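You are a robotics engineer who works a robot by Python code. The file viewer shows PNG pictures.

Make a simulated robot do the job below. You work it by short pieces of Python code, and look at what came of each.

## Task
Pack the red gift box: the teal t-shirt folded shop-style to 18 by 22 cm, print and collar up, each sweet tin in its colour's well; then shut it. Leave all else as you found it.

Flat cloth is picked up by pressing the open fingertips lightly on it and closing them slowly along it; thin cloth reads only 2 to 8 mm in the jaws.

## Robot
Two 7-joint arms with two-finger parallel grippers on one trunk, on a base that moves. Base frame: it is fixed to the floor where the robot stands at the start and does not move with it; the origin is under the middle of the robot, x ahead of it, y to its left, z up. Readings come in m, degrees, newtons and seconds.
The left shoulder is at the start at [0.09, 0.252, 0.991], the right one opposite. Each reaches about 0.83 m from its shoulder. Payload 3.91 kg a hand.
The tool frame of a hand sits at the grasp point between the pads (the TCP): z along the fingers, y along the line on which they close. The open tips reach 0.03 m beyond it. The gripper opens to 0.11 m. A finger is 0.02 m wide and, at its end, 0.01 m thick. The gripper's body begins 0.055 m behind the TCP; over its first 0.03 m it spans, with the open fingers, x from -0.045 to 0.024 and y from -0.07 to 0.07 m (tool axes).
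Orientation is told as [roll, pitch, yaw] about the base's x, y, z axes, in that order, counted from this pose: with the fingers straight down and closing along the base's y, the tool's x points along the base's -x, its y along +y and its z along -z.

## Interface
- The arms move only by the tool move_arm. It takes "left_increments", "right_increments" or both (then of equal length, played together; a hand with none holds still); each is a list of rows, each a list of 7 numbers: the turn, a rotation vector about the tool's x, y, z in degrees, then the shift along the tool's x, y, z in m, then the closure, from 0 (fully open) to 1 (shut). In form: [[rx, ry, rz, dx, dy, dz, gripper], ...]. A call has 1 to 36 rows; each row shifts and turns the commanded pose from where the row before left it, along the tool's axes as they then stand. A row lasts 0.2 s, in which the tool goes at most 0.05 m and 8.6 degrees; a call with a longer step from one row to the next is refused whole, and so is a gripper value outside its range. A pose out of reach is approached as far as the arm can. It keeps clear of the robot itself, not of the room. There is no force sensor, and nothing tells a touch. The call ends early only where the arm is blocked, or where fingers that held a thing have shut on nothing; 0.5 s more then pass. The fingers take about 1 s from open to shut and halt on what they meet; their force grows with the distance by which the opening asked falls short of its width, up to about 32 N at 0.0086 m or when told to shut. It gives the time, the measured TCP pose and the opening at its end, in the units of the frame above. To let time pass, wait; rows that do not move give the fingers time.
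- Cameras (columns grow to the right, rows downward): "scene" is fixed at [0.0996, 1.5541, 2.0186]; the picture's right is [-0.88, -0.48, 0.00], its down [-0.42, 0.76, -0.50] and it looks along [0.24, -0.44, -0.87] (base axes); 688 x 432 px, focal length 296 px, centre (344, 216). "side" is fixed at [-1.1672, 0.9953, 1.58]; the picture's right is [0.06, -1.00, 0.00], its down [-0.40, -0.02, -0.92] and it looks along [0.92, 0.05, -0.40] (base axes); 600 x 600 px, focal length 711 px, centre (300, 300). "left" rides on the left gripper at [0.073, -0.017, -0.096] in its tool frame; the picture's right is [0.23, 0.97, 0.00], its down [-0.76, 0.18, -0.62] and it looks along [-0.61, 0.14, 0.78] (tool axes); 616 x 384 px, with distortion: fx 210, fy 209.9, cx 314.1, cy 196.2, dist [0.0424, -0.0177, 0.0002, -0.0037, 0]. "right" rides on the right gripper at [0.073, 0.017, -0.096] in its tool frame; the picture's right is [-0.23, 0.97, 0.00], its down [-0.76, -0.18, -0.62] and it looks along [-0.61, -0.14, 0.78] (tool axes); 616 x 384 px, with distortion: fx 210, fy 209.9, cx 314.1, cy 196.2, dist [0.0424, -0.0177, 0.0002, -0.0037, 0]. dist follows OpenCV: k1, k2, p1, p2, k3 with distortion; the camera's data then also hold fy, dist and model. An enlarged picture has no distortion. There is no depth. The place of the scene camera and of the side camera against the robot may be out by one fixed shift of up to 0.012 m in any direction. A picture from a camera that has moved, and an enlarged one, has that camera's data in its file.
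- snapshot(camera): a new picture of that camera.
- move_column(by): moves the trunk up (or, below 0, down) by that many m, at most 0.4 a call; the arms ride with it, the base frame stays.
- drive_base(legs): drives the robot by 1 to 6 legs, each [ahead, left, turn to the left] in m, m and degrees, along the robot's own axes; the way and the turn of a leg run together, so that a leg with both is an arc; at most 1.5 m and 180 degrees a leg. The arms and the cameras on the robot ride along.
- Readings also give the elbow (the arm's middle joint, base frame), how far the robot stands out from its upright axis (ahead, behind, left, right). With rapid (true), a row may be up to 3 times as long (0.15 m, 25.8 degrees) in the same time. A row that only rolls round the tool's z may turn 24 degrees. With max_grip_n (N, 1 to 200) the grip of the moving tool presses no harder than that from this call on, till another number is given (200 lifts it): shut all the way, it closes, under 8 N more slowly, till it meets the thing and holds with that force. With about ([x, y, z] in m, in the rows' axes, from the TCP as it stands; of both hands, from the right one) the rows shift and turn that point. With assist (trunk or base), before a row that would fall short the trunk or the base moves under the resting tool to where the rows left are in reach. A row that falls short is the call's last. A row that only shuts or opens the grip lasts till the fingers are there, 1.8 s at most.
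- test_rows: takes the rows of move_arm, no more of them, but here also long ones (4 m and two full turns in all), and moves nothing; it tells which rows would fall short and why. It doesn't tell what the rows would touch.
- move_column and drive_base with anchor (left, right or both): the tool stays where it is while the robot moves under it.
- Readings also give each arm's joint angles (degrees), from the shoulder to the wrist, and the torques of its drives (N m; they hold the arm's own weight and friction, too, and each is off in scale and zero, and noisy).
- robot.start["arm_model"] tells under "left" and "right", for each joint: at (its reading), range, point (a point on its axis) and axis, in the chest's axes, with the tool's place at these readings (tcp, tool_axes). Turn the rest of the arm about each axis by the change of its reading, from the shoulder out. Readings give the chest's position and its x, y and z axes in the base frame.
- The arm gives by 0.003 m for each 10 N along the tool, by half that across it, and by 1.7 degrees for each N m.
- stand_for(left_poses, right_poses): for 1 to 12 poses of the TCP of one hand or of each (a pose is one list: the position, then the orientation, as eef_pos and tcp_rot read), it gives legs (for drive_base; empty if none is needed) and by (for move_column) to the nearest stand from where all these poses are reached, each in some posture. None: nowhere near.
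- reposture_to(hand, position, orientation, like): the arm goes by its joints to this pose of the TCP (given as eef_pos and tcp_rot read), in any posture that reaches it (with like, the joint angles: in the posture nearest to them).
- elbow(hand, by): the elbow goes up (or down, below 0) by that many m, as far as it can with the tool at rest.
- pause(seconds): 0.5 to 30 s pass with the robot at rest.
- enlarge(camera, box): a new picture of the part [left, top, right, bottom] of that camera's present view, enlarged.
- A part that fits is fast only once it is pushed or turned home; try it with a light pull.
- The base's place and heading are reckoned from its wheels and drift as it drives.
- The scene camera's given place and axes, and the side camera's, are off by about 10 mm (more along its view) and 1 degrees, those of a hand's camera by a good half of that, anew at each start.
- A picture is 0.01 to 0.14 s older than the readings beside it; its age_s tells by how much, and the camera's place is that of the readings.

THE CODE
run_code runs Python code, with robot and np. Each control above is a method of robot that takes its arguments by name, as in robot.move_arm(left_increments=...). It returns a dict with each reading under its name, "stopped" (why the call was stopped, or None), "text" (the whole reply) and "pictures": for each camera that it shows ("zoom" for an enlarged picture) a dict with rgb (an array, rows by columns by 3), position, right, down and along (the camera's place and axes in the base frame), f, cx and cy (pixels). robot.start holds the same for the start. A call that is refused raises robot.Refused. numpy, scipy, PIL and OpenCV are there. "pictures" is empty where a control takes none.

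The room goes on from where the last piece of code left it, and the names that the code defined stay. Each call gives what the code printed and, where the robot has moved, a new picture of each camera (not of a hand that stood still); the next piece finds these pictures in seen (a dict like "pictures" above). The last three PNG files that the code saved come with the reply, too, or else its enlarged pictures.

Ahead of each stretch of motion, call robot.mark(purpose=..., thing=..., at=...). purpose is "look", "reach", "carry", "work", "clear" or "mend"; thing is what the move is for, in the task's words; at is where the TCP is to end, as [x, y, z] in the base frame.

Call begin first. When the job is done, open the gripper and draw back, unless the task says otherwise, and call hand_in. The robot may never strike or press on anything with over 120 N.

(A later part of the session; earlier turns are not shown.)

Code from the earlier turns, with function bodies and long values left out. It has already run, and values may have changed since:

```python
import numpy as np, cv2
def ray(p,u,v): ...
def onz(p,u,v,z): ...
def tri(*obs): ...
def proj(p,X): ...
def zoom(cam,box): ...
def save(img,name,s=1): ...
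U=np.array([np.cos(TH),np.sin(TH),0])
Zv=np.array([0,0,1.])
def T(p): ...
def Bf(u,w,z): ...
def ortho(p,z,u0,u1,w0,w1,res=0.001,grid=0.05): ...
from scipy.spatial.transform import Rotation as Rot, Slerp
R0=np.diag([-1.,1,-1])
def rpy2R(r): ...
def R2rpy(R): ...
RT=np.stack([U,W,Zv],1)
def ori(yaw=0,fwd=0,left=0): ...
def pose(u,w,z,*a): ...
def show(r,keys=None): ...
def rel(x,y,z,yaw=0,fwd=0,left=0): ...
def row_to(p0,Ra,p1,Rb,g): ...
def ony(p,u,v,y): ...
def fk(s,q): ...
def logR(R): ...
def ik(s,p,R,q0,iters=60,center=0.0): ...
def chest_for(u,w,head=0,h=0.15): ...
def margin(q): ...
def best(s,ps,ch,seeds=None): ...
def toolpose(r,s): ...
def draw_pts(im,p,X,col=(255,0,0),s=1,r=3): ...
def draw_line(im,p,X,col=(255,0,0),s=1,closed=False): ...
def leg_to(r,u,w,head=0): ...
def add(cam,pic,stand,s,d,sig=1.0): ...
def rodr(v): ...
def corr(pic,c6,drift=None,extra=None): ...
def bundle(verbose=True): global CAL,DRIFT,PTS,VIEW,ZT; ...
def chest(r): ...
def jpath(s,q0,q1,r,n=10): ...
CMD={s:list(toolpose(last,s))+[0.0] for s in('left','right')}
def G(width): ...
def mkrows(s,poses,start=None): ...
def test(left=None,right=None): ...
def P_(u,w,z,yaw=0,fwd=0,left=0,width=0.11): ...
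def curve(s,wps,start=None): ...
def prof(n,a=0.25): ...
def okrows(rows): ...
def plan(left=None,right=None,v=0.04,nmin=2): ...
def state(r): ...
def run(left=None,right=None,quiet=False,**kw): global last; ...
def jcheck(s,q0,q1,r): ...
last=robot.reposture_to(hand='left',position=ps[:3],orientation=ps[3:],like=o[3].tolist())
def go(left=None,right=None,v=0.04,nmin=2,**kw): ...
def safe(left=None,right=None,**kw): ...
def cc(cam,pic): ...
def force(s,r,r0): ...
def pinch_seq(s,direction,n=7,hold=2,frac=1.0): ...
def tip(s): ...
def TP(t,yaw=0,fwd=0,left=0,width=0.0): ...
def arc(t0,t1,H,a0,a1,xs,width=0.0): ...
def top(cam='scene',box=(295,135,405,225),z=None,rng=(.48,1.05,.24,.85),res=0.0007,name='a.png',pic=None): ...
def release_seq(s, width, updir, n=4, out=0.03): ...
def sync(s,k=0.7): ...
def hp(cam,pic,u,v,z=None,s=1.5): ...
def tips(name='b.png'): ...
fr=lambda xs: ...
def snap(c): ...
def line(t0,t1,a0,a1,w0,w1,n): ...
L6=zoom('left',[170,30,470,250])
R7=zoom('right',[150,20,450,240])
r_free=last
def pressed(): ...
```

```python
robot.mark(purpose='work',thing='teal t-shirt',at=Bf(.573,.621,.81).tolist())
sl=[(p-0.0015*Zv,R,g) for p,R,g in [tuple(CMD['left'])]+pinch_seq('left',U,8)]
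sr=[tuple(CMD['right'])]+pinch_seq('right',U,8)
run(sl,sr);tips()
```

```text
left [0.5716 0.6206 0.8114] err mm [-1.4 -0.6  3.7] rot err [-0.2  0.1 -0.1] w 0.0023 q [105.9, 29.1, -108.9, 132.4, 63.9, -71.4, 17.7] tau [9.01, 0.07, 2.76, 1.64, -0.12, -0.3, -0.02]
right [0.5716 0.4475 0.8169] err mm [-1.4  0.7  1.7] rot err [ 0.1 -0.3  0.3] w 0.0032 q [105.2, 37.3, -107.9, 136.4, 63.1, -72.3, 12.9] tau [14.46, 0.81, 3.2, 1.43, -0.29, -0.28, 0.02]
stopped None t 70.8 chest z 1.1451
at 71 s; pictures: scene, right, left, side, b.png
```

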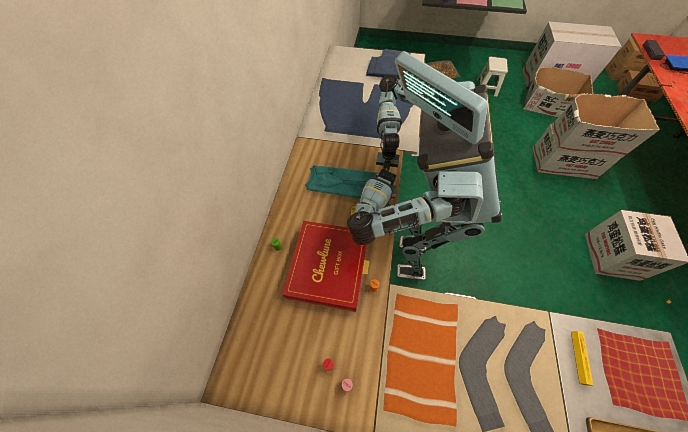

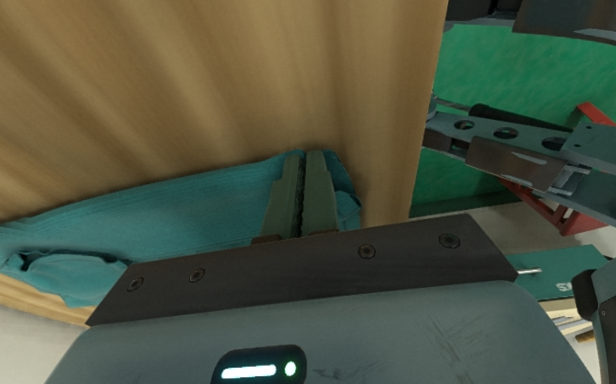

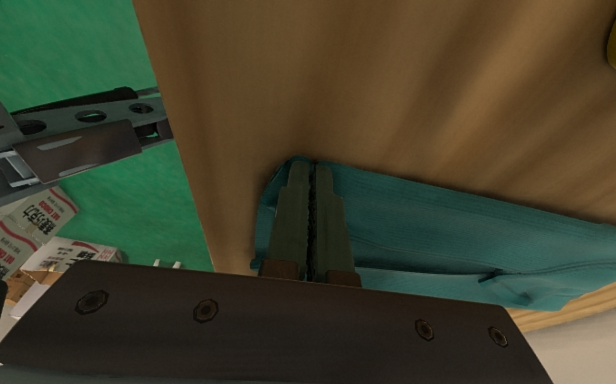

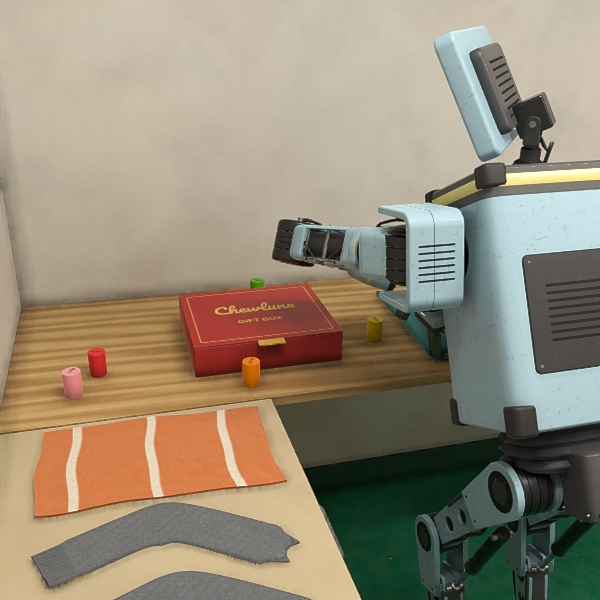

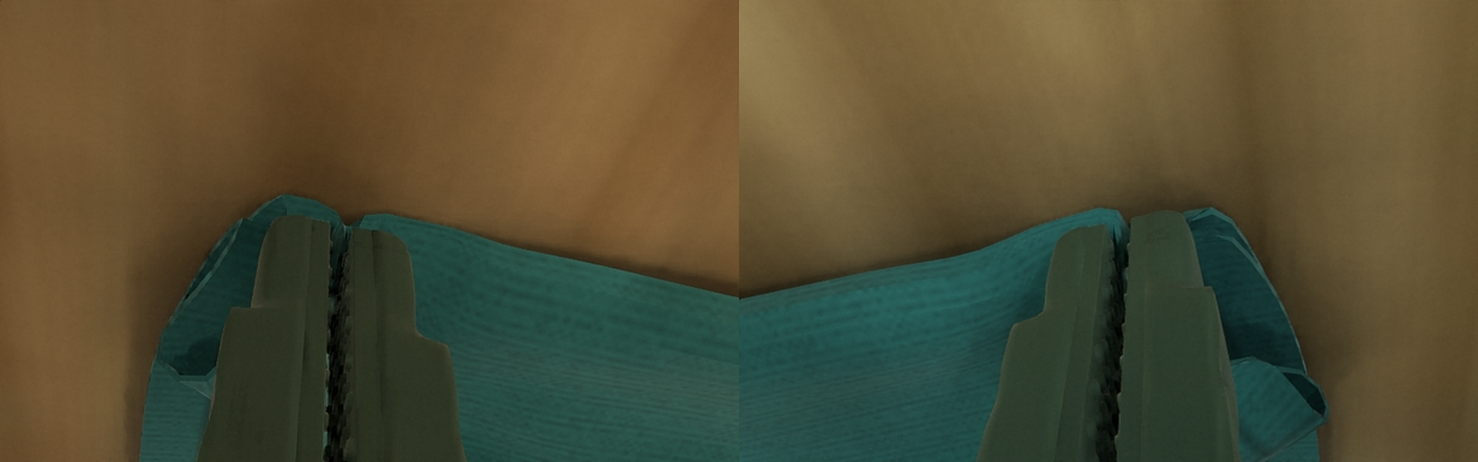

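```python
xs=prof(24,0.2)
for f in(8,14,20,26):
    fl=lambda xs,f=f:arc((.573,.617,.7815),(.940,.614,.803),0.135,(-90,0,-8),(-90,f,-8),xs)
    fr=lambda xs,f=f:arc((.573,.451,.787),(.940,.448,.809),0.135,(90,0,8),(90,f,8),xs)
    print(f)
    if 'every row' in test(fl(xs),fr(xs)): break
robot.mark(purpose='work',thing='teal t-shirt',at=fl([1])[0][0].tolist())
safe(fl(xs),fr(xs))
top()
save(np.hstack([zoom('left',[0,60,460,290])['rgb'],zoom('right',[160,40,616,290])['rgb']]),'b.png',1.4)
```

```text
8
every row is in reach
every row is in reach
left [0.9356 0.6184 0.8323] err mm [-0.2  0.3 -0.1] rot err [ 0.1  0.4 -0.1] w 0.0023 q [107.0, 8.2, -94.6, 49.3, 87.4, -68.2, -47.9] tau [16.35, -1.61, 3.49, 0.57, -0.06, 0.43, -0.06]
right [0.9353 0.4446 0.838 ] err mm [-0.5  0.8 -0.4] rot err [ 0.2  0.2 -0.1] w 0.0032 q [108.3, 14.9, -95.9, 55.0, 89.0, -67.5, -48.9] tau [27.36, 0.39, 4.39, 0.45, -0.04, 0.07, 0.03]
stopped None t 76.0 chest z 1.1459
at 76 s; pictures: scene, right, left, side, a.png, b.png
```

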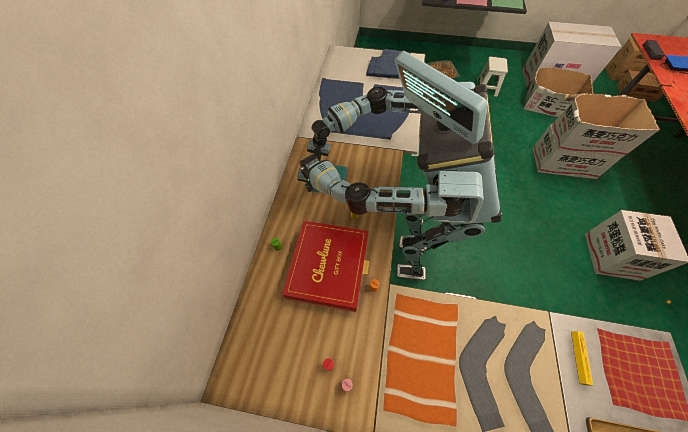

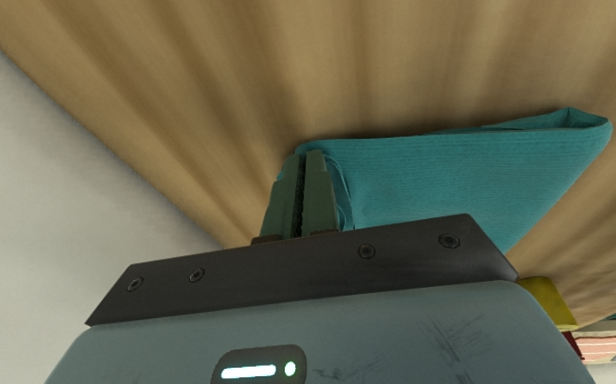

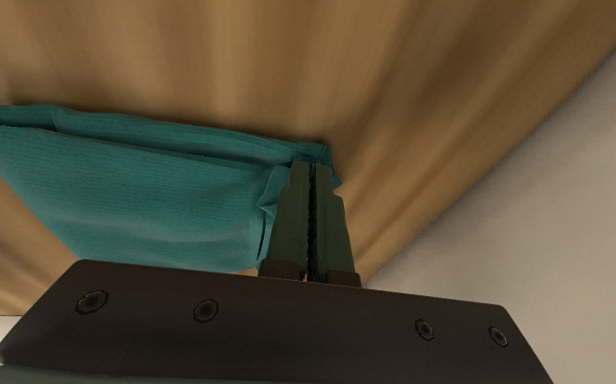

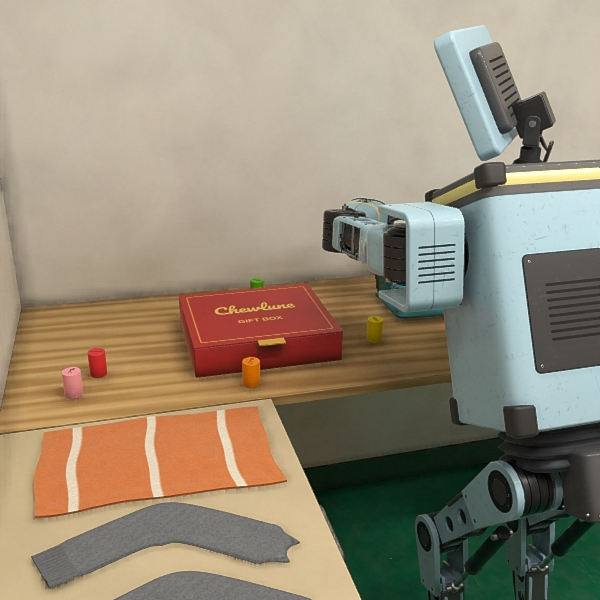

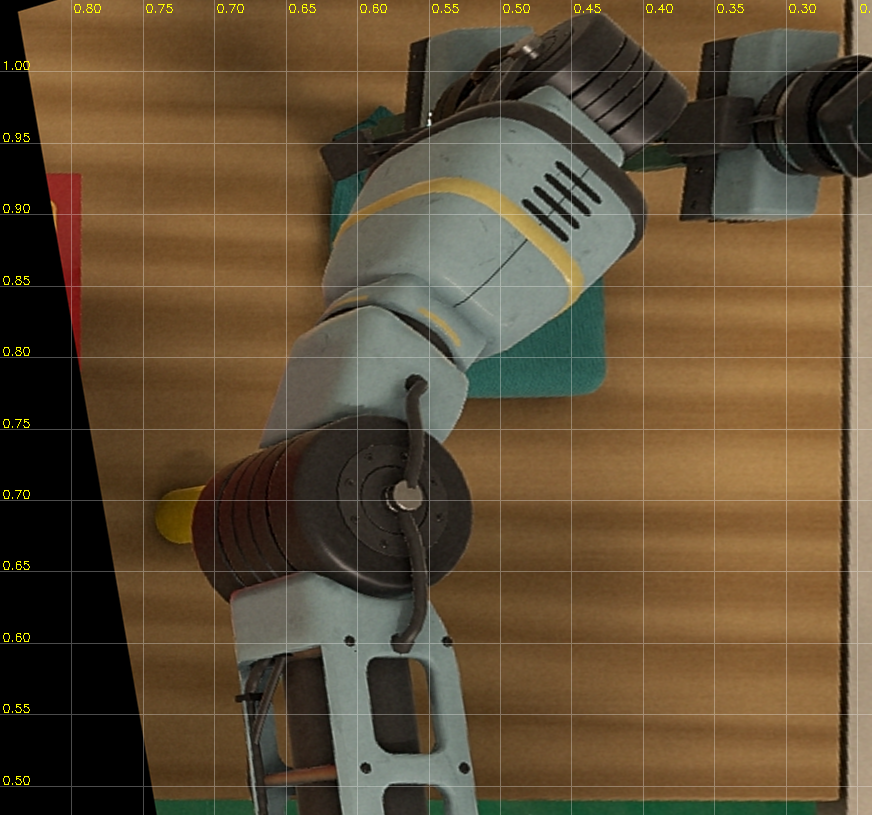

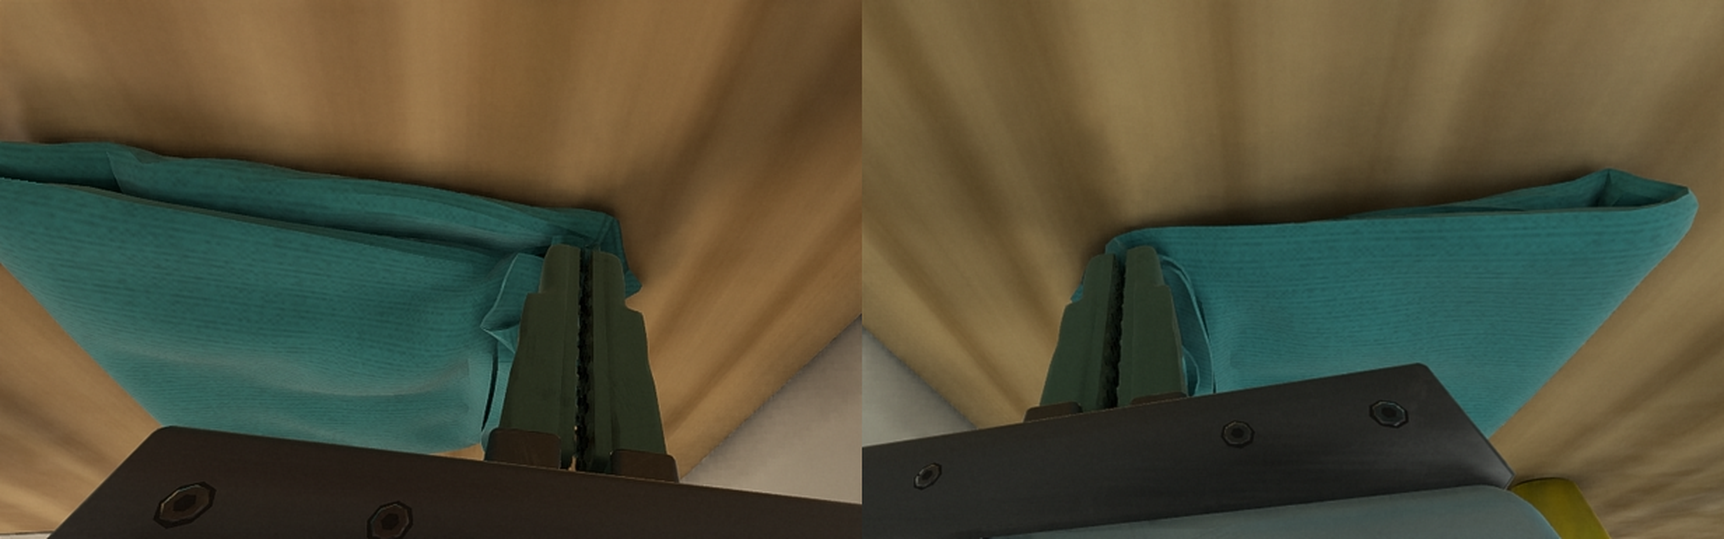

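```python
def follow(t0,yaw,lf,zs):
    u,w,z=t0;w+=0.005
    s=line(t0,(u-0.004,w,z),(yaw,8,lf),(yaw,8,lf),0,0,2)
    s+=line((u-0.004,w,z),(u+0.006,w,zs+.002),(yaw,8,lf),(yaw,10,lf),.006,.022,3)
    s+=line((u+0.006,w,zs+.002),(u+0.052,w,zs),(yaw,10,lf),(yaw,20,lf),.022,.022,6)
    s+=line((u+0.052,w,zs),(u+0.05,w,zs+.05),(yaw,20,lf),(yaw,20,lf),.022,.022,3)
    return s
sl=follow((.940,.614,.803),-90,-8,.799);sr=follow((.940,.448,.809),90,8,.805)
robot.mark(purpose='clear',thing='teal t-shirt',at=sl[-1][0].tolist())
safe(sl,sr)
save(np.hstack([zoom('left',[0,60,400,290])['rgb'],zoom('right',[216,40,616,290])['rgb']]),'b.png',1.4)
```

```text
every row is in reach
left [0.9797 0.6231 0.8772] err mm [-0.   0.2  0.3] rot err [ 0.2  0.3 -0.1] w 0.0223 q [112.1, 9.0, -97.5, 50.5, 83.2, -61.0, -44.2] tau [17.24, -1.36, 3.96, 0.45, 0.06, 0.34, -0.01]
right [0.9792 0.4497 0.8821] err mm [-0.6  0.6 -0.8] rot err [-0.  -0.   0.1] w 0.0221 q [112.4, 14.3, -96.7, 55.3, 82.6, -61.0, -44.8] tau [28.48, 0.02, 4.83, -0.17, -0.17, 0.13, 0.0]
stopped None t 79.2 chest z 1.1443
at 80 s; pictures: scene, right, left, side, b.png
```

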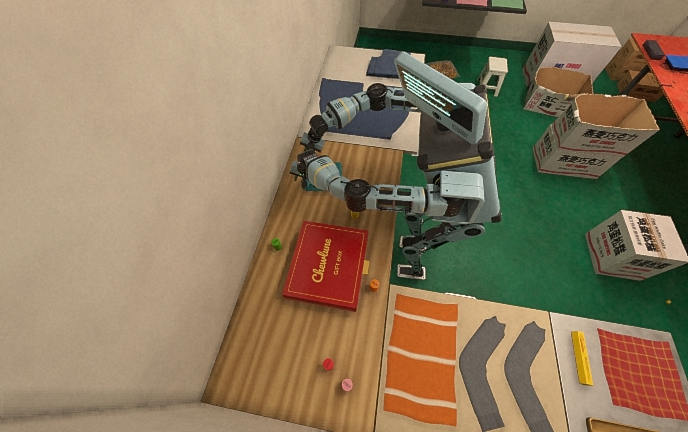

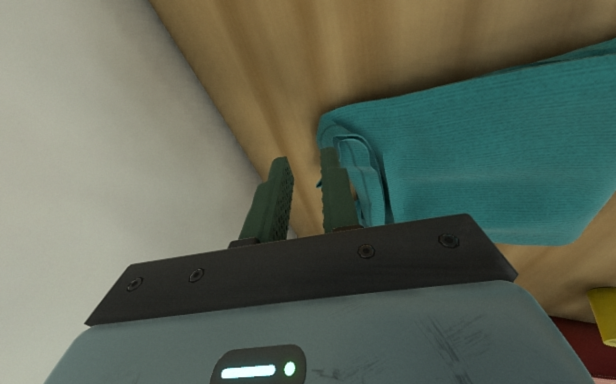

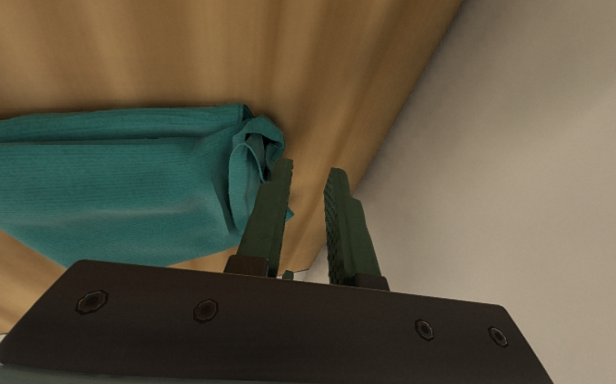

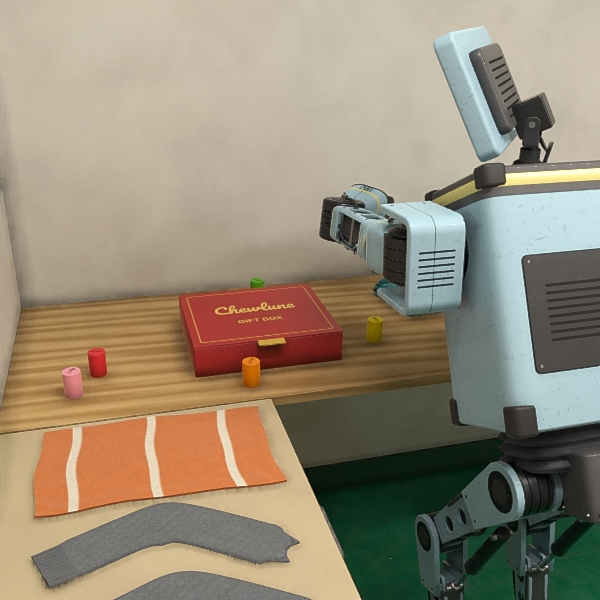

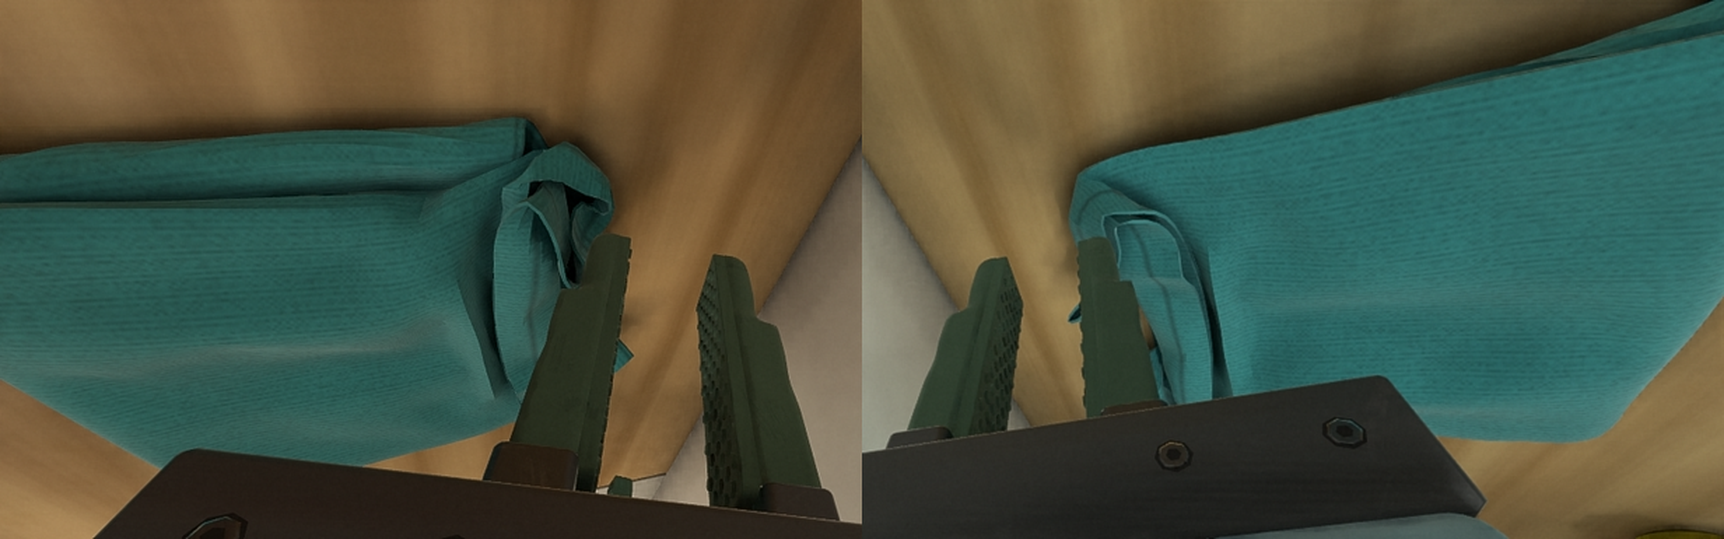

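```python
def PT(t,yaw=0,fwd=0,left=0,width=0.11,d=0.018):
    R=ori(yaw,fwd,left);return (Bf(*t)-d*R[:,2],R,G(width))
sync('left',.4);sync('right',.4)
robot.mark(purpose='reach',thing='green sweet tin',at=Bf(1.0,.952,.84).tolist())
gp=PT((1.007,.953,.822),8,23,4,.07)
pre=PT((.992,.950,.885),8,23,4,.07)
pl=plan(left=[P_(.96,.76,.94,-50,20,-3,.05),P_(.965,.90,.945,-8,22,2,.07),pre],
        right=[P_(.90,.43,.91,90,10,8,.034),P_(.78,.425,.89,90,0,8,.034)],v=0.045)
test(pl['left']+[gp],pl['right']+[pl['right'][-1]])
safe(**pl)
L7=zoom('left',[200,60,440,260]);save(L7,'b.png',1.5)
top(rng=(.70,1.05,.38,.70),res=0.0005)
```

```text
every row is in reach
every row is in reach
left [0.9845 0.9491 0.9005] err mm [-0.4  0.2 -1. ] rot err [-0.   0.1 -0. ] w 0.0695 q [112.2, 40.2, -93.4, 56.9, 79.3, -62.3, 27.4] tau [15.33, 0.13, 4.01, 0.73, -0.18, 0.55, -0.01]
right [0.7799 0.4259 0.89  ] err mm [-0.1  0.9  0. ] rot err [0.1 0.1 0.1] w 0.0338 q [114.9, 34.8, -97.6, 100.0, 90.5, -74.5, -25.4] tau [21.94, -0.1, 5.63, 0.16, 0.05, 0.04, 0.03]
stopped None t 83.1 chest z 1.1459
at 83 s; pictures: scene, right, left, side, b.png, a.png
```

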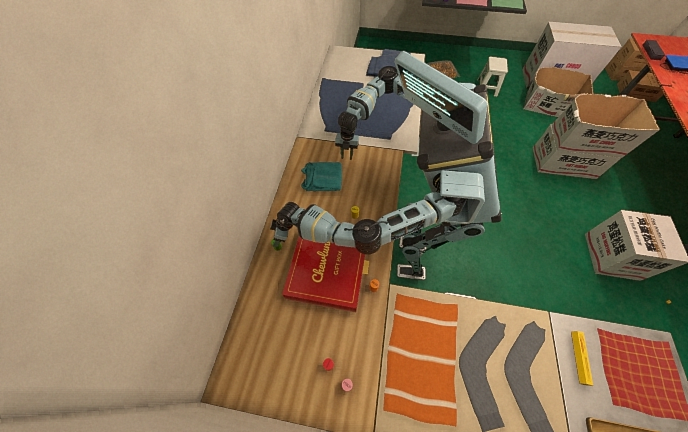

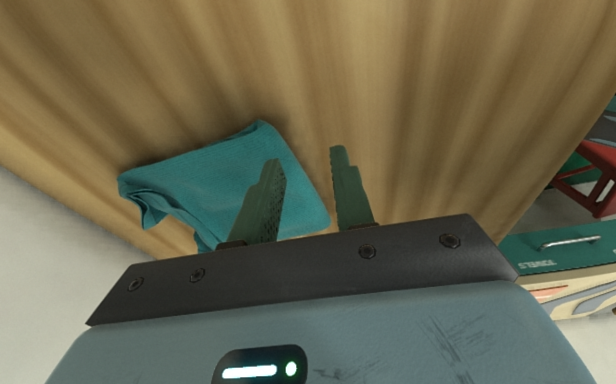

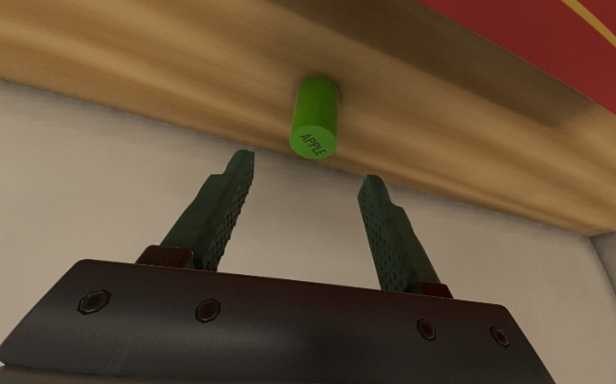

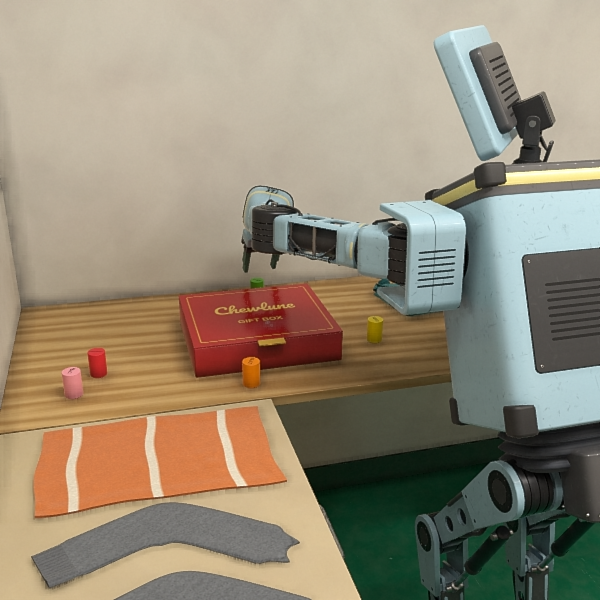

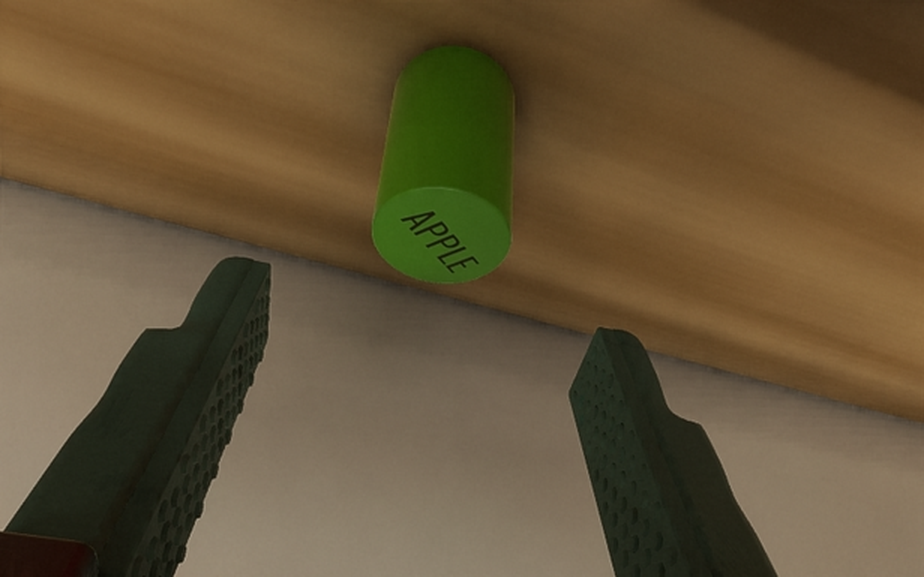

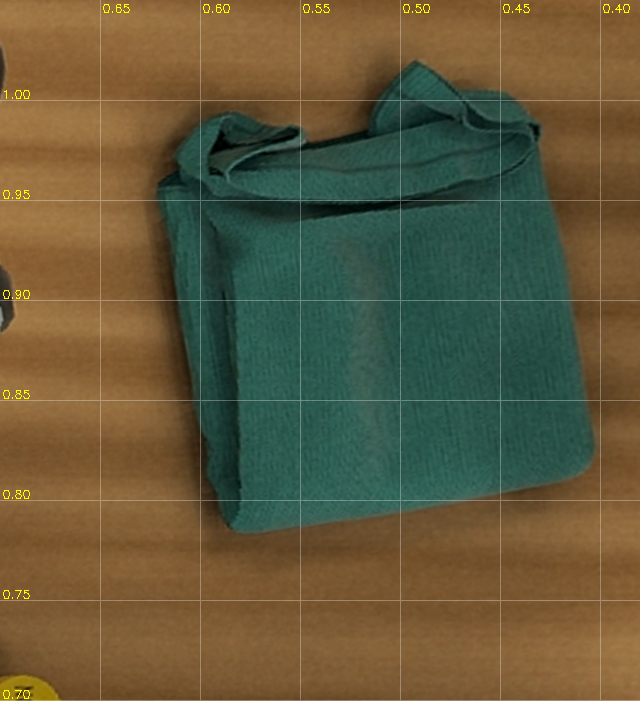

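```python
for z in(.835,.837,.84): print(hp('left',L7,442,233,z))
g=hp('left',L7,442,233,.837)
print('dia',np.linalg.norm(hp('left',L7,373,228,.837)-hp('left',L7,512,240,.837)))
gp=PT((g[0],g[1],.821),8,23,4,.07)
go(left=[gp],v=0.025)
p,R,_=CMD['left']
run(left=[(p,R,1.0)],max_grip_n=12)
```

```text
[1.0053 0.9544 0.835 ]
[1.0032 0.9539 0.837 ]
[1.0001 0.953  0.84  ]
dia 0.03655792816032075
every row is in reach
left [0.9977 0.9514 0.8647] err mm [ 1.6 -1.3 27.2] rot err [-2.9 -2.5  0.3] w 0.0691 q [107.9, 37.0, -92.6, 48.5, 82.6, -54.9, 22.8] tau [-6.96, -2.43, -5.07, 1.19, -0.01, -4.91, -0.45]
right [0.7769 0.4246 0.89  ] err mm [-3.1 -0.4  0. ] rot err [ 0.1 -0.1  0.2] w 0.0338 q [114.9, 34.8, -97.6, 99.9, 90.5, -74.5, -25.5] tau [23.37, 0.15, 6.03, 0.57, 0.09, 0.0, 0.03]
stopped None t 84.5 chest z 1.1455
left [0.9949 0.9529 0.8386] err mm [-1.2  0.2  1.1] rot err [-0.3 -0.   0.3] w 0.0 q [106.4, 35.2, -93.7, 46.5, 80.8, -55.5, 23.1] tau [15.47, 0.32, 3.53, 0.67, 0.01, 0.37, -0.01]
right [0.7796 0.4254 0.8912] err mm [-0.4  0.4  1.2] rot err [0.1 0.  0.2] w 0.0338 q [115.2, 34.9, -97.4, 100.1, 90.7, -74.7, -25.4] tau [22.21, 0.12, 5.63, -0.09, -0.07, 0.14, -0.01]
stopped None t 90.3 chest z 1.1446
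at 90 s; pictures: scene, left, side
```

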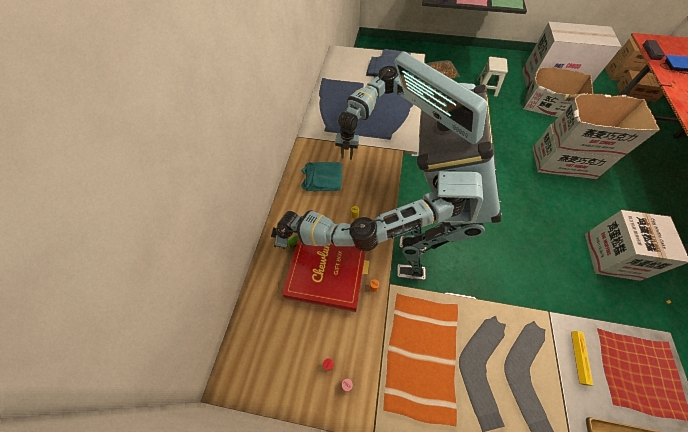

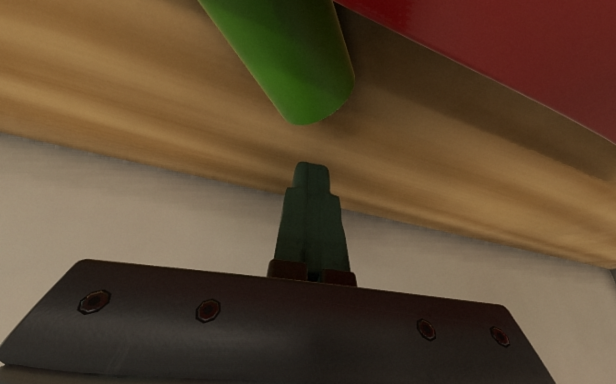

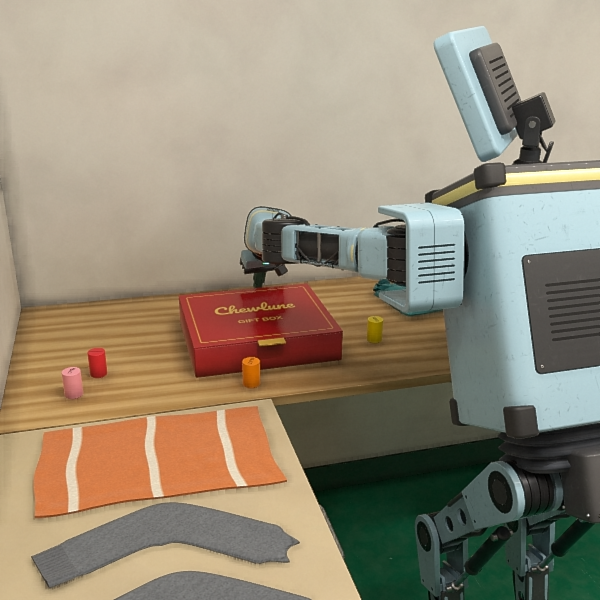

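```python
c,C=chest(last);q=[107.9,37.0,-92.6,48.5,82.6,-54.9,22.8]
p,R,P,A=fk('left',q);J=np.hstack([np.cross(A,p-P)@C.T,A@C.T])
dt=np.array([-6.96,-2.43,-5.07,1.19,-0.01,-4.91,-0.45])-np.array(last['left_joint torques'])
Wr=np.linalg.lstsq(J,-dt,rcond=None)[0];F,M=Wr[:3],Wr[3:];print('F',T(F),'M',T(M),'res',J@Wr+dt)
r0=np.cross(F,M)/(F@F);Rw=C@R;print('line pt (tool)',Rw.T@r0,'dir (tool)',Rw.T@F/np.linalg.norm(F))
save(zoom('scene',[255,205,335,265]),'a.png',1.5);save(zoom('side',[220,235,310,305]),'b.png',1.2);save(zoom('left',[130,0,480,220]),'c.png',1.5)
```

```text
F [-9.5978  0.7299 30.7068] M [-0.2723 -4.1818  0.1954] res [-0.5305  0.0192  1.3059 -0.0002 -0.9299 -0.4541 -0.0723]
line pt (tool) [-0.1267 -0.0243  0.0176] dir (tool) [-0.1416  0.0212 -0.9897]
at 90 s; pictures: a.png, b.png, c.png
```

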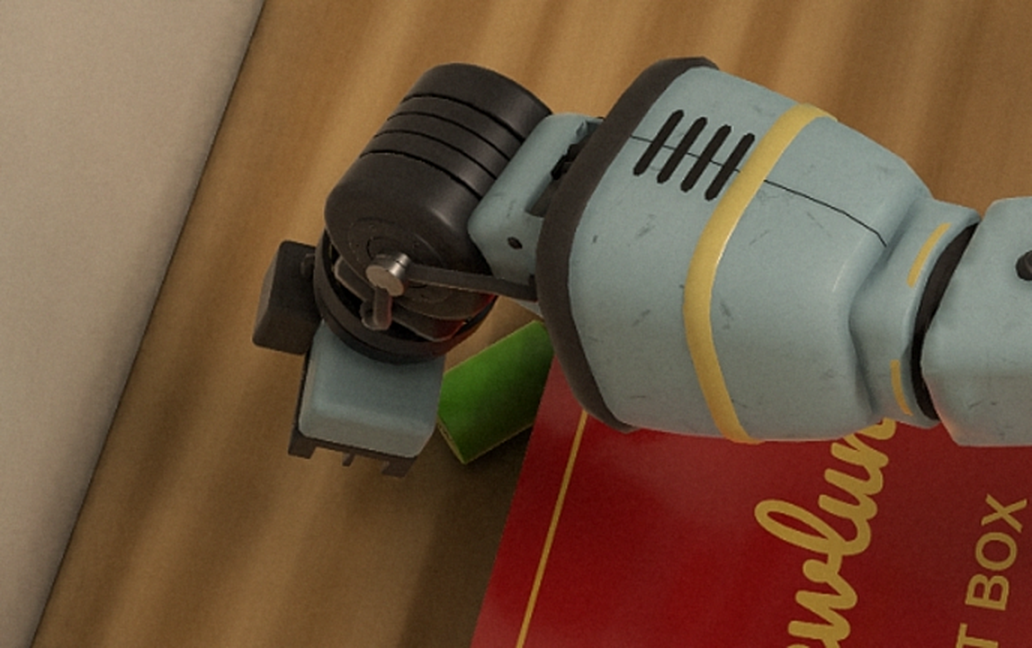

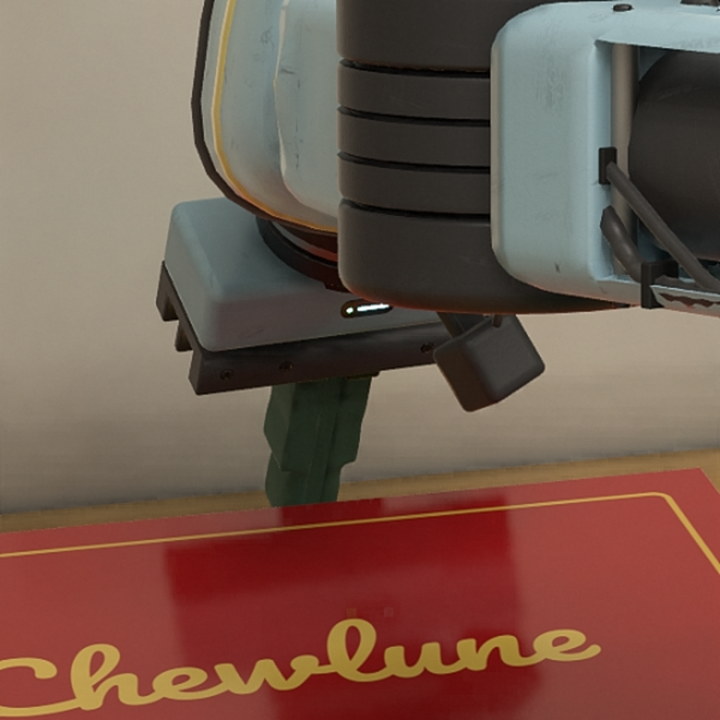

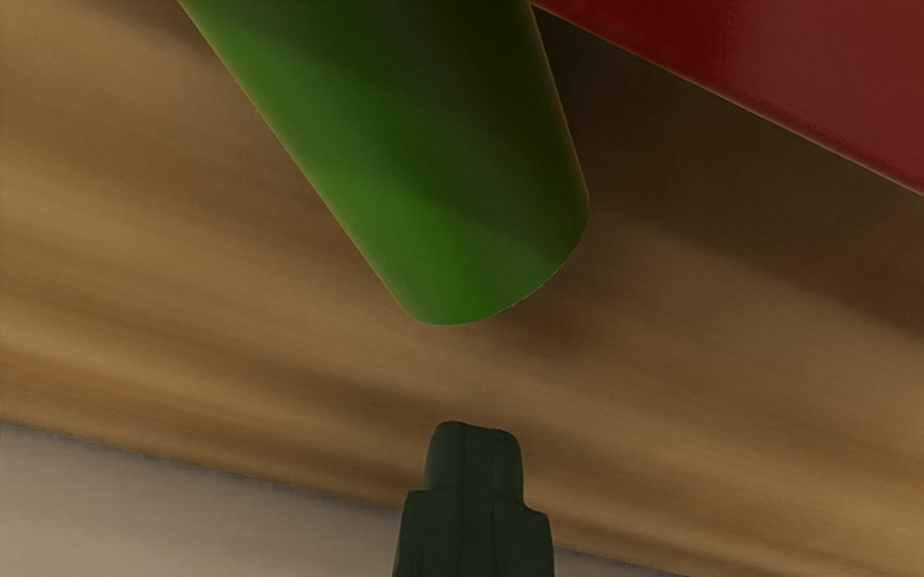

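```python
pw=c+C@p
for nm,x in dict(tipR=(0,-.04,.03),tipL=(0,.04,.03),tipC=(0,0,.03),cam=(.08,-.017,-.09),box=(-.07,0,-.1),palm=(0,0,-.055),bodyfar=(-.045,0,-.055)).items():
    X=p+R@np.array(x);Jp=np.cross(A,X-P)@C.T;wt=1/np.array([2.5,.8,1.2,.6,.3,.6,.15])
    F=np.linalg.lstsq(Jp*wt[:,None],-dt*wt,rcond=None)[0];print(nm,T(c+C@X).round(3),T(F).round(1),(Jp@F+dt).round(2),np.linalg.norm((Jp@F+dt)*wt).round(1))
print(T(Rw[:,0]),T(Rw[:,1]),T(Rw[:,2]))
SG=zoom('scene',[255,205,335,265]);LG=zoom('left',[130,0,480,220])
sg=cc('scene',SG);lg=cc('left',LG)
for z in(.80,):
    print('scene',[T(onz(sg,u/1.5,v/1.5,z)).round(3) for u,v in((440,390),(465,462),(540,322),(533,428))])
    print('left',[T(onz(lg,u/1.5,v/1.5,z-.003)).round(3) for u,v in((410,315),(590,205),(180,0),(530,5))])
save(np.hstack([ortho(sg,.80,.86,1.08,.85,1.05,.0004,.02),ortho(cc('left',snap('left')),.797,.86,1.08,.85,1.05,.0004,.02)]),'a.png')
```

```text
tipR [1.018 0.913 0.836] [ 3.   2.2 31.2] [-0.32 -0.98  1.65 -0.73 -0.04 -1.61  0.21] 3.7
tipL [1.008 0.992 0.832] [-7.1 -2.2 33.2] [-2.3  -2.05 -0.91  0.93 -1.26 -4.05 -0.74] 9.9
tipC [1.013 0.953 0.834] [ 2.1  0.5 33.1] [ 0.58 -1.9   1.24 -0.1  -0.94 -1.94 -0.44] 6.0
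cam [0.892 0.923 0.909] [24.1  4.6 27.5] [-1.69 -2.34  0.44 -2.41 -0.24 -3.14  0.12] 7.3
box [1.02  0.96  0.981] [-6.   1.7 34.5] [ 0.18  0.17  0.82 -0.4  -1.07 -2.35 -0.37] 5.9
palm [0.977 0.951 0.911] [ 7.3  1.8 33.9] [ 0.91 -1.85  1.2  -0.69 -0.86 -2.6  -0.44] 6.6
bodyfar [1.017 0.958 0.93 ] [-1.7  1.4 34.2] [ 0.5  -0.66  0.97 -0.4  -1.05 -2.33 -0.43] 6.1
[-0.8947 -0.1377 -0.4248] [-0.1321  0.9903 -0.0426] [ 0.4265  0.018  -0.9043]
scene [array([0.968, 0.919, 0.8  ]), array([0.949, 0.95 , 0.8  ]), array([0.935, 0.881, 0.8  ]), array([0.925, 0.93 , 0.8  ])]
left [array([0.981, 0.932, 0.797]), array([0.947, 0.955, 0.797]), array([0.942, 0.893, 0.797]), array([0.927, 0.935, 0.797])]
at 90 s; pictures: a.png
```

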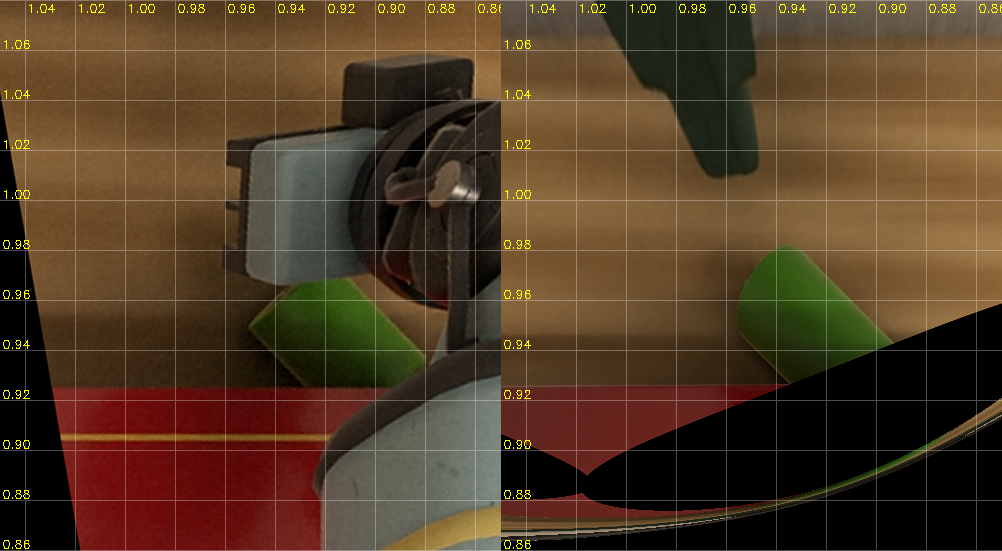

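```python
def RL(yaw,lean,dirdeg):
    # yaw as in ori; then fingers lean by 'lean' toward table direction dirdeg (0=+u, 90=+w)
    d=np.array([np.cos(np.radians(dirdeg)),np.sin(np.radians(dirdeg)),0]);ax=np.cross(d,[0,0,1.])
    return RT@rodr(ax*np.radians(lean))@Rot.from_euler('z',yaw,degrees=True).as_matrix()@R0
print(T(RL(43,15,43)[:,2]),T(RL(43,15,43)[:,0]))
ch=chest(last);c,C=ch
def solve(s,p,R,q0,center=0.05,ch=None):
    c,C=ch or chest(last);q,e,P=ik(s,C.T@(p-c),C.T@R,q0,40,center);return q,e,T(c+C@P[3]),T(c+C@P[5])
Rg=RL(43,16,43);print(solve('left',Bf(.95,.92,.80)-.022*Rg[:,2],Rg,last['left_joint angles']))
for (u,w) in((.70,.50),(.70,.56),(.66,.52),(.62,.52),(.92,.74),(.86,.74)):
    for dd in(-135,-110,-90,-70,0,20):
        yaw=dd+180 if dd<-45 else dd-180
        Rp=RL(yaw,58,dd);q,e,el,wr=solve('left',Bf(u,w,.805)-.022*Rp[:,2],Rp,[100,25,-100,100,55,-50,150 if dd<-45 else -130])
        print(u,w,dd,'e %.3f'%e,q.round(),'m %.0f'%margin(q).min(),el.round(2),wr.round(2))
```

```text
[ 0.1893  0.1765 -0.9659] [-0.7064 -0.6588 -0.2588]
(array([107.1086,  34.7896, -96.993 ,  57.528 ,  74.2691, -69.2702,
        71.1239]), np.float64(1.1110697347012682e-16), array([0.6228, 0.9699, 1.0828]), array([0.9073, 0.8801, 1.0039]))
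0.7 0.5 -135 e 0.000 [ 91.  14. -86.  68. 127. -75.  85.] m 37 [0.63 0.86 0.99] [0.83 0.63 0.92]
0.7 0.5 -110 e 0.000 [ 86.  27. -85.  90. 118. -48. 108.] m 46 [0.61 0.93 0.98] [0.76 0.67 0.92]
0.7 0.5 -90 e 0.000 [ 85.  33. -89. 104.  91. -28. 142.] m 30 [0.59 0.96 0.98] [0.7  0.68 0.92]
0.7 0.5 -70 e 0.000 [ 50.  25. -53. 115.  45. -49. 168.] m 4 [0.48 0.92 0.86] [0.64 0.67 0.92]
0.7 0.5 0 e 0.000 [  81.    4. -102.  110.   -5. -107.  -79.] m 8 [0.6  0.8  0.93] [0.52 0.5  0.92]
0.7 0.5 20 e 0.030 [  84.   -7. -103.   97.    6. -115.  -64.] m 0 [0.61 0.74 0.95] [0.53 0.44 0.92]
0.7 0.56 -135 e 0.000 [ 91.  23. -87.  73. 129. -76.  82.] m 35 [0.63 0.91 1.  ] [0.83 0.69 0.92]
0.7 0.56 -110 e 0.000 [ 86.  35. -86.  93. 122. -50. 102.] m 42 [0.59 0.97 0.99] [0.76 0.73 0.92]
0.7 0.56 -90 e 0.000 [ 85.  42. -89. 107. 103. -29. 130.] m 37 [0.56 1.01 1.  ] [0.7  0.74 0.92]
0.7 0.56 -70 e 0.000 [ 55.  39. -58. 118.  53. -40. 169.] m 3 [0.48 0.99 0.9 ] [0.64 0.73 0.92]
0.7 0.56 0 e 0.000 [  80.   14. -102.  119.   -8. -106.  -80.] m 9 [0.6  0.86 0.93] [0.52 0.56 0.92]
0.7 0.56 20 e 0.038 [  81.    4. -101.  109.   -0. -115.  -68.] m 0 [0.6  0.8  0.93] [0.53 0.5  0.92]
0.66 0.52 -135 e 0.000 [ 90.  21. -88.  81. 126. -69.  89.] m 38 [0.62 0.9  0.99] [0.79 0.65 0.92]
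0.66 0.52 -110 e 0.000 [ 86.  33. -88. 100. 115. -44. 111.] m 44 [0.59 0.96 0.98] [0.72 0.69 0.92]
0.66 0.52 -90 e 0.000 [ 82.  38. -89. 113.  82. -27. 150.] m 22 [0.57 0.99 0.98] [0.66 0.7  0.92]
0.66 0.52 -70 e 0.000 [ 42.  28. -50. 123.  42. -51. 168.] m 4 [0.44 0.94 0.85] [0.6  0.69 0.92]
0.66 0.52 0 e 0.000 [  78.    6. -104.  117.   -9. -113.  -79.] m 2 [0.59 0.81 0.92] [0.48 0.52 0.92]
0.66 0.52 20 e 0.067 [  74.   -4.  -99.  106.   -7. -115.  -72.] m 0 [0.57 0.75 0.91] [0.49 0.46 0.92]
0.62 0.52 -135 e 0.000 [ 89.  25. -90.  91. 124. -64.  93.] m 40 [0.62 0.92 0.99] [0.75 0.65 0.92]
0.62 0.52 -110 e 0.000 [ 86.  36. -91. 108. 109. -39. 117.] m 36 [0.58 0.97 0.99] [0.68 0.69 0.92]
0.62 0.52 -90 e 0.000 [ 77.  40. -87. 120.  69. -29. 160.] m 12 [0.55 1.   0.96] [0.62 0.7  0.92]
0.62 0.52 -70 e 0.000 [ 34.  27. -48. 129.  37. -54. 167.] m 5 [0.39 0.94 0.83] [0.56 0.69 0.92]
0.62 0.52 0 e 0.008 [  66.    5. -101.  120.  -22. -115.  -88.] m 0 [0.55 0.81 0.87] [0.44 0.52 0.92]
0.62 0.52 20 e 0.019 [  45.   -4.  -83.  108.  -46. -115. -101.] m 0 [0.44 0.75 0.82] [0.45 0.46 0.92]
0.92 0.74 -135 e 0.097 [ 101.    7.  -85.    4.  128. -114.   47.] m 1 [0.66 0.82 1.05] [0.95 0.86 0.97]
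0.92 0.74 -110 e 0.043 [  98.   10.  -80.    3.  134. -101.   60.] m 1 [0.65 0.84 1.03] [0.94 0.9  0.94]
0.92 0.74 -90 e 0.000 [ 92.  25. -74.  31. 134. -77.  79.] m 29 [0.63 0.92 1.01] [0.92 0.92 0.92]
0.92 0.74 -70 e 0.000 [ 85.  40. -73.  64. 129. -47. 102.] m 35 [0.57 1.   1.  ] [0.86 0.91 0.92]
0.92 0.74 0 e 0.000 [ 89.  39. -91.  99.   4. -60. -91.] m 45 [0.58 0.99 1.01] [0.74 0.74 0.92]
0.92 0.74 20 e 0.000 [ 91.  29. -92.  93.   7. -81. -80.] m 34 [0.61 0.94 1.  ] [0.75 0.68 0.92]
0.86 0.74 -135 e 0.039 [  99.   10.  -89.   10.  130. -111.   47.] m 4 [0.65 0.84 1.03] [0.95 0.87 0.94]
0.86 0.74 -110 e 0.000 [ 94.  24. -80.  31. 134. -91.  68.] m 24 [0.63 0.91 1.02] [0.92 0.91 0.92]
0.86 0.74 -90 e 0.000 [ 87.  41. -76.  63. 134. -64.  87.] m 30 [0.58 1.   1.01] [0.86 0.92 0.92]
0.86 0.74 -70 e 0.000 [ 82.  50. -76.  83. 127. -38. 107.] m 37 [0.54 1.04 1.01] [0.8  0.91 0.92]
0.86 0.74 0 e 0.000 [ 87.  44. -93. 111.  -0. -68. -88.] m 33 [0.56 1.01 1.  ] [0.68 0.74 0.92]
0.86 0.74 20 e 0.000 [ 88.  33. -94. 106.   4. -89. -77.] m 26 [0.6  0.96 0.99] [0.69 0.68 0.92]
at 90 s; pictures: none, as the robot has not moved
```

```python
def PR(t,R,width,d=0.022): return (Bf(*t)-d*R[:,2],R,G(width))
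robot.mark(purpose='mend',thing='green sweet tin',at=Bf(.95,.92,.82).tolist())
CMD['left'][2]=1.0
go(left=[PR((.99,.95,.87),ori(15,20,6),.02),PR((.948,.92,.872),Rg,.054)],right=[P_(.76,.27,.92,90,0,8,.034)],v=0.035)
L8=zoom('left',[190,0,450,230]);save(L8,'b.png',1.5)
SG=zoom('scene',[255,205,335,265]);save(SG,'a.png',1.5)
```

```text
every row is in reach
left [0.9421 0.915  0.8929] err mm [-1.4 -0.8 -0.2] rot err [ 0.1 -0.   0.1] w 0.0545 q [113.9, 37.9, -96.9, 63.9, 76.3, -76.1, 72.3] tau [15.87, 0.72, 4.19, -0.07, -0.13, 0.23, -0.06]
right [0.7602 0.2705 0.9198] err mm [ 0.2  0.5 -0.2] rot err [0.3 0.2 0.2] w 0.0338 q [116.8, 58.4, -95.3, 107.0, 94.2, -78.9, -42.3] tau [19.05, 0.08, 5.83, 0.45, -0.01, 0.01, 0.08]
stopped None t 92.7 chest z 1.1471
at 93 s; pictures: scene, right, left, side, b.png, a.png
```

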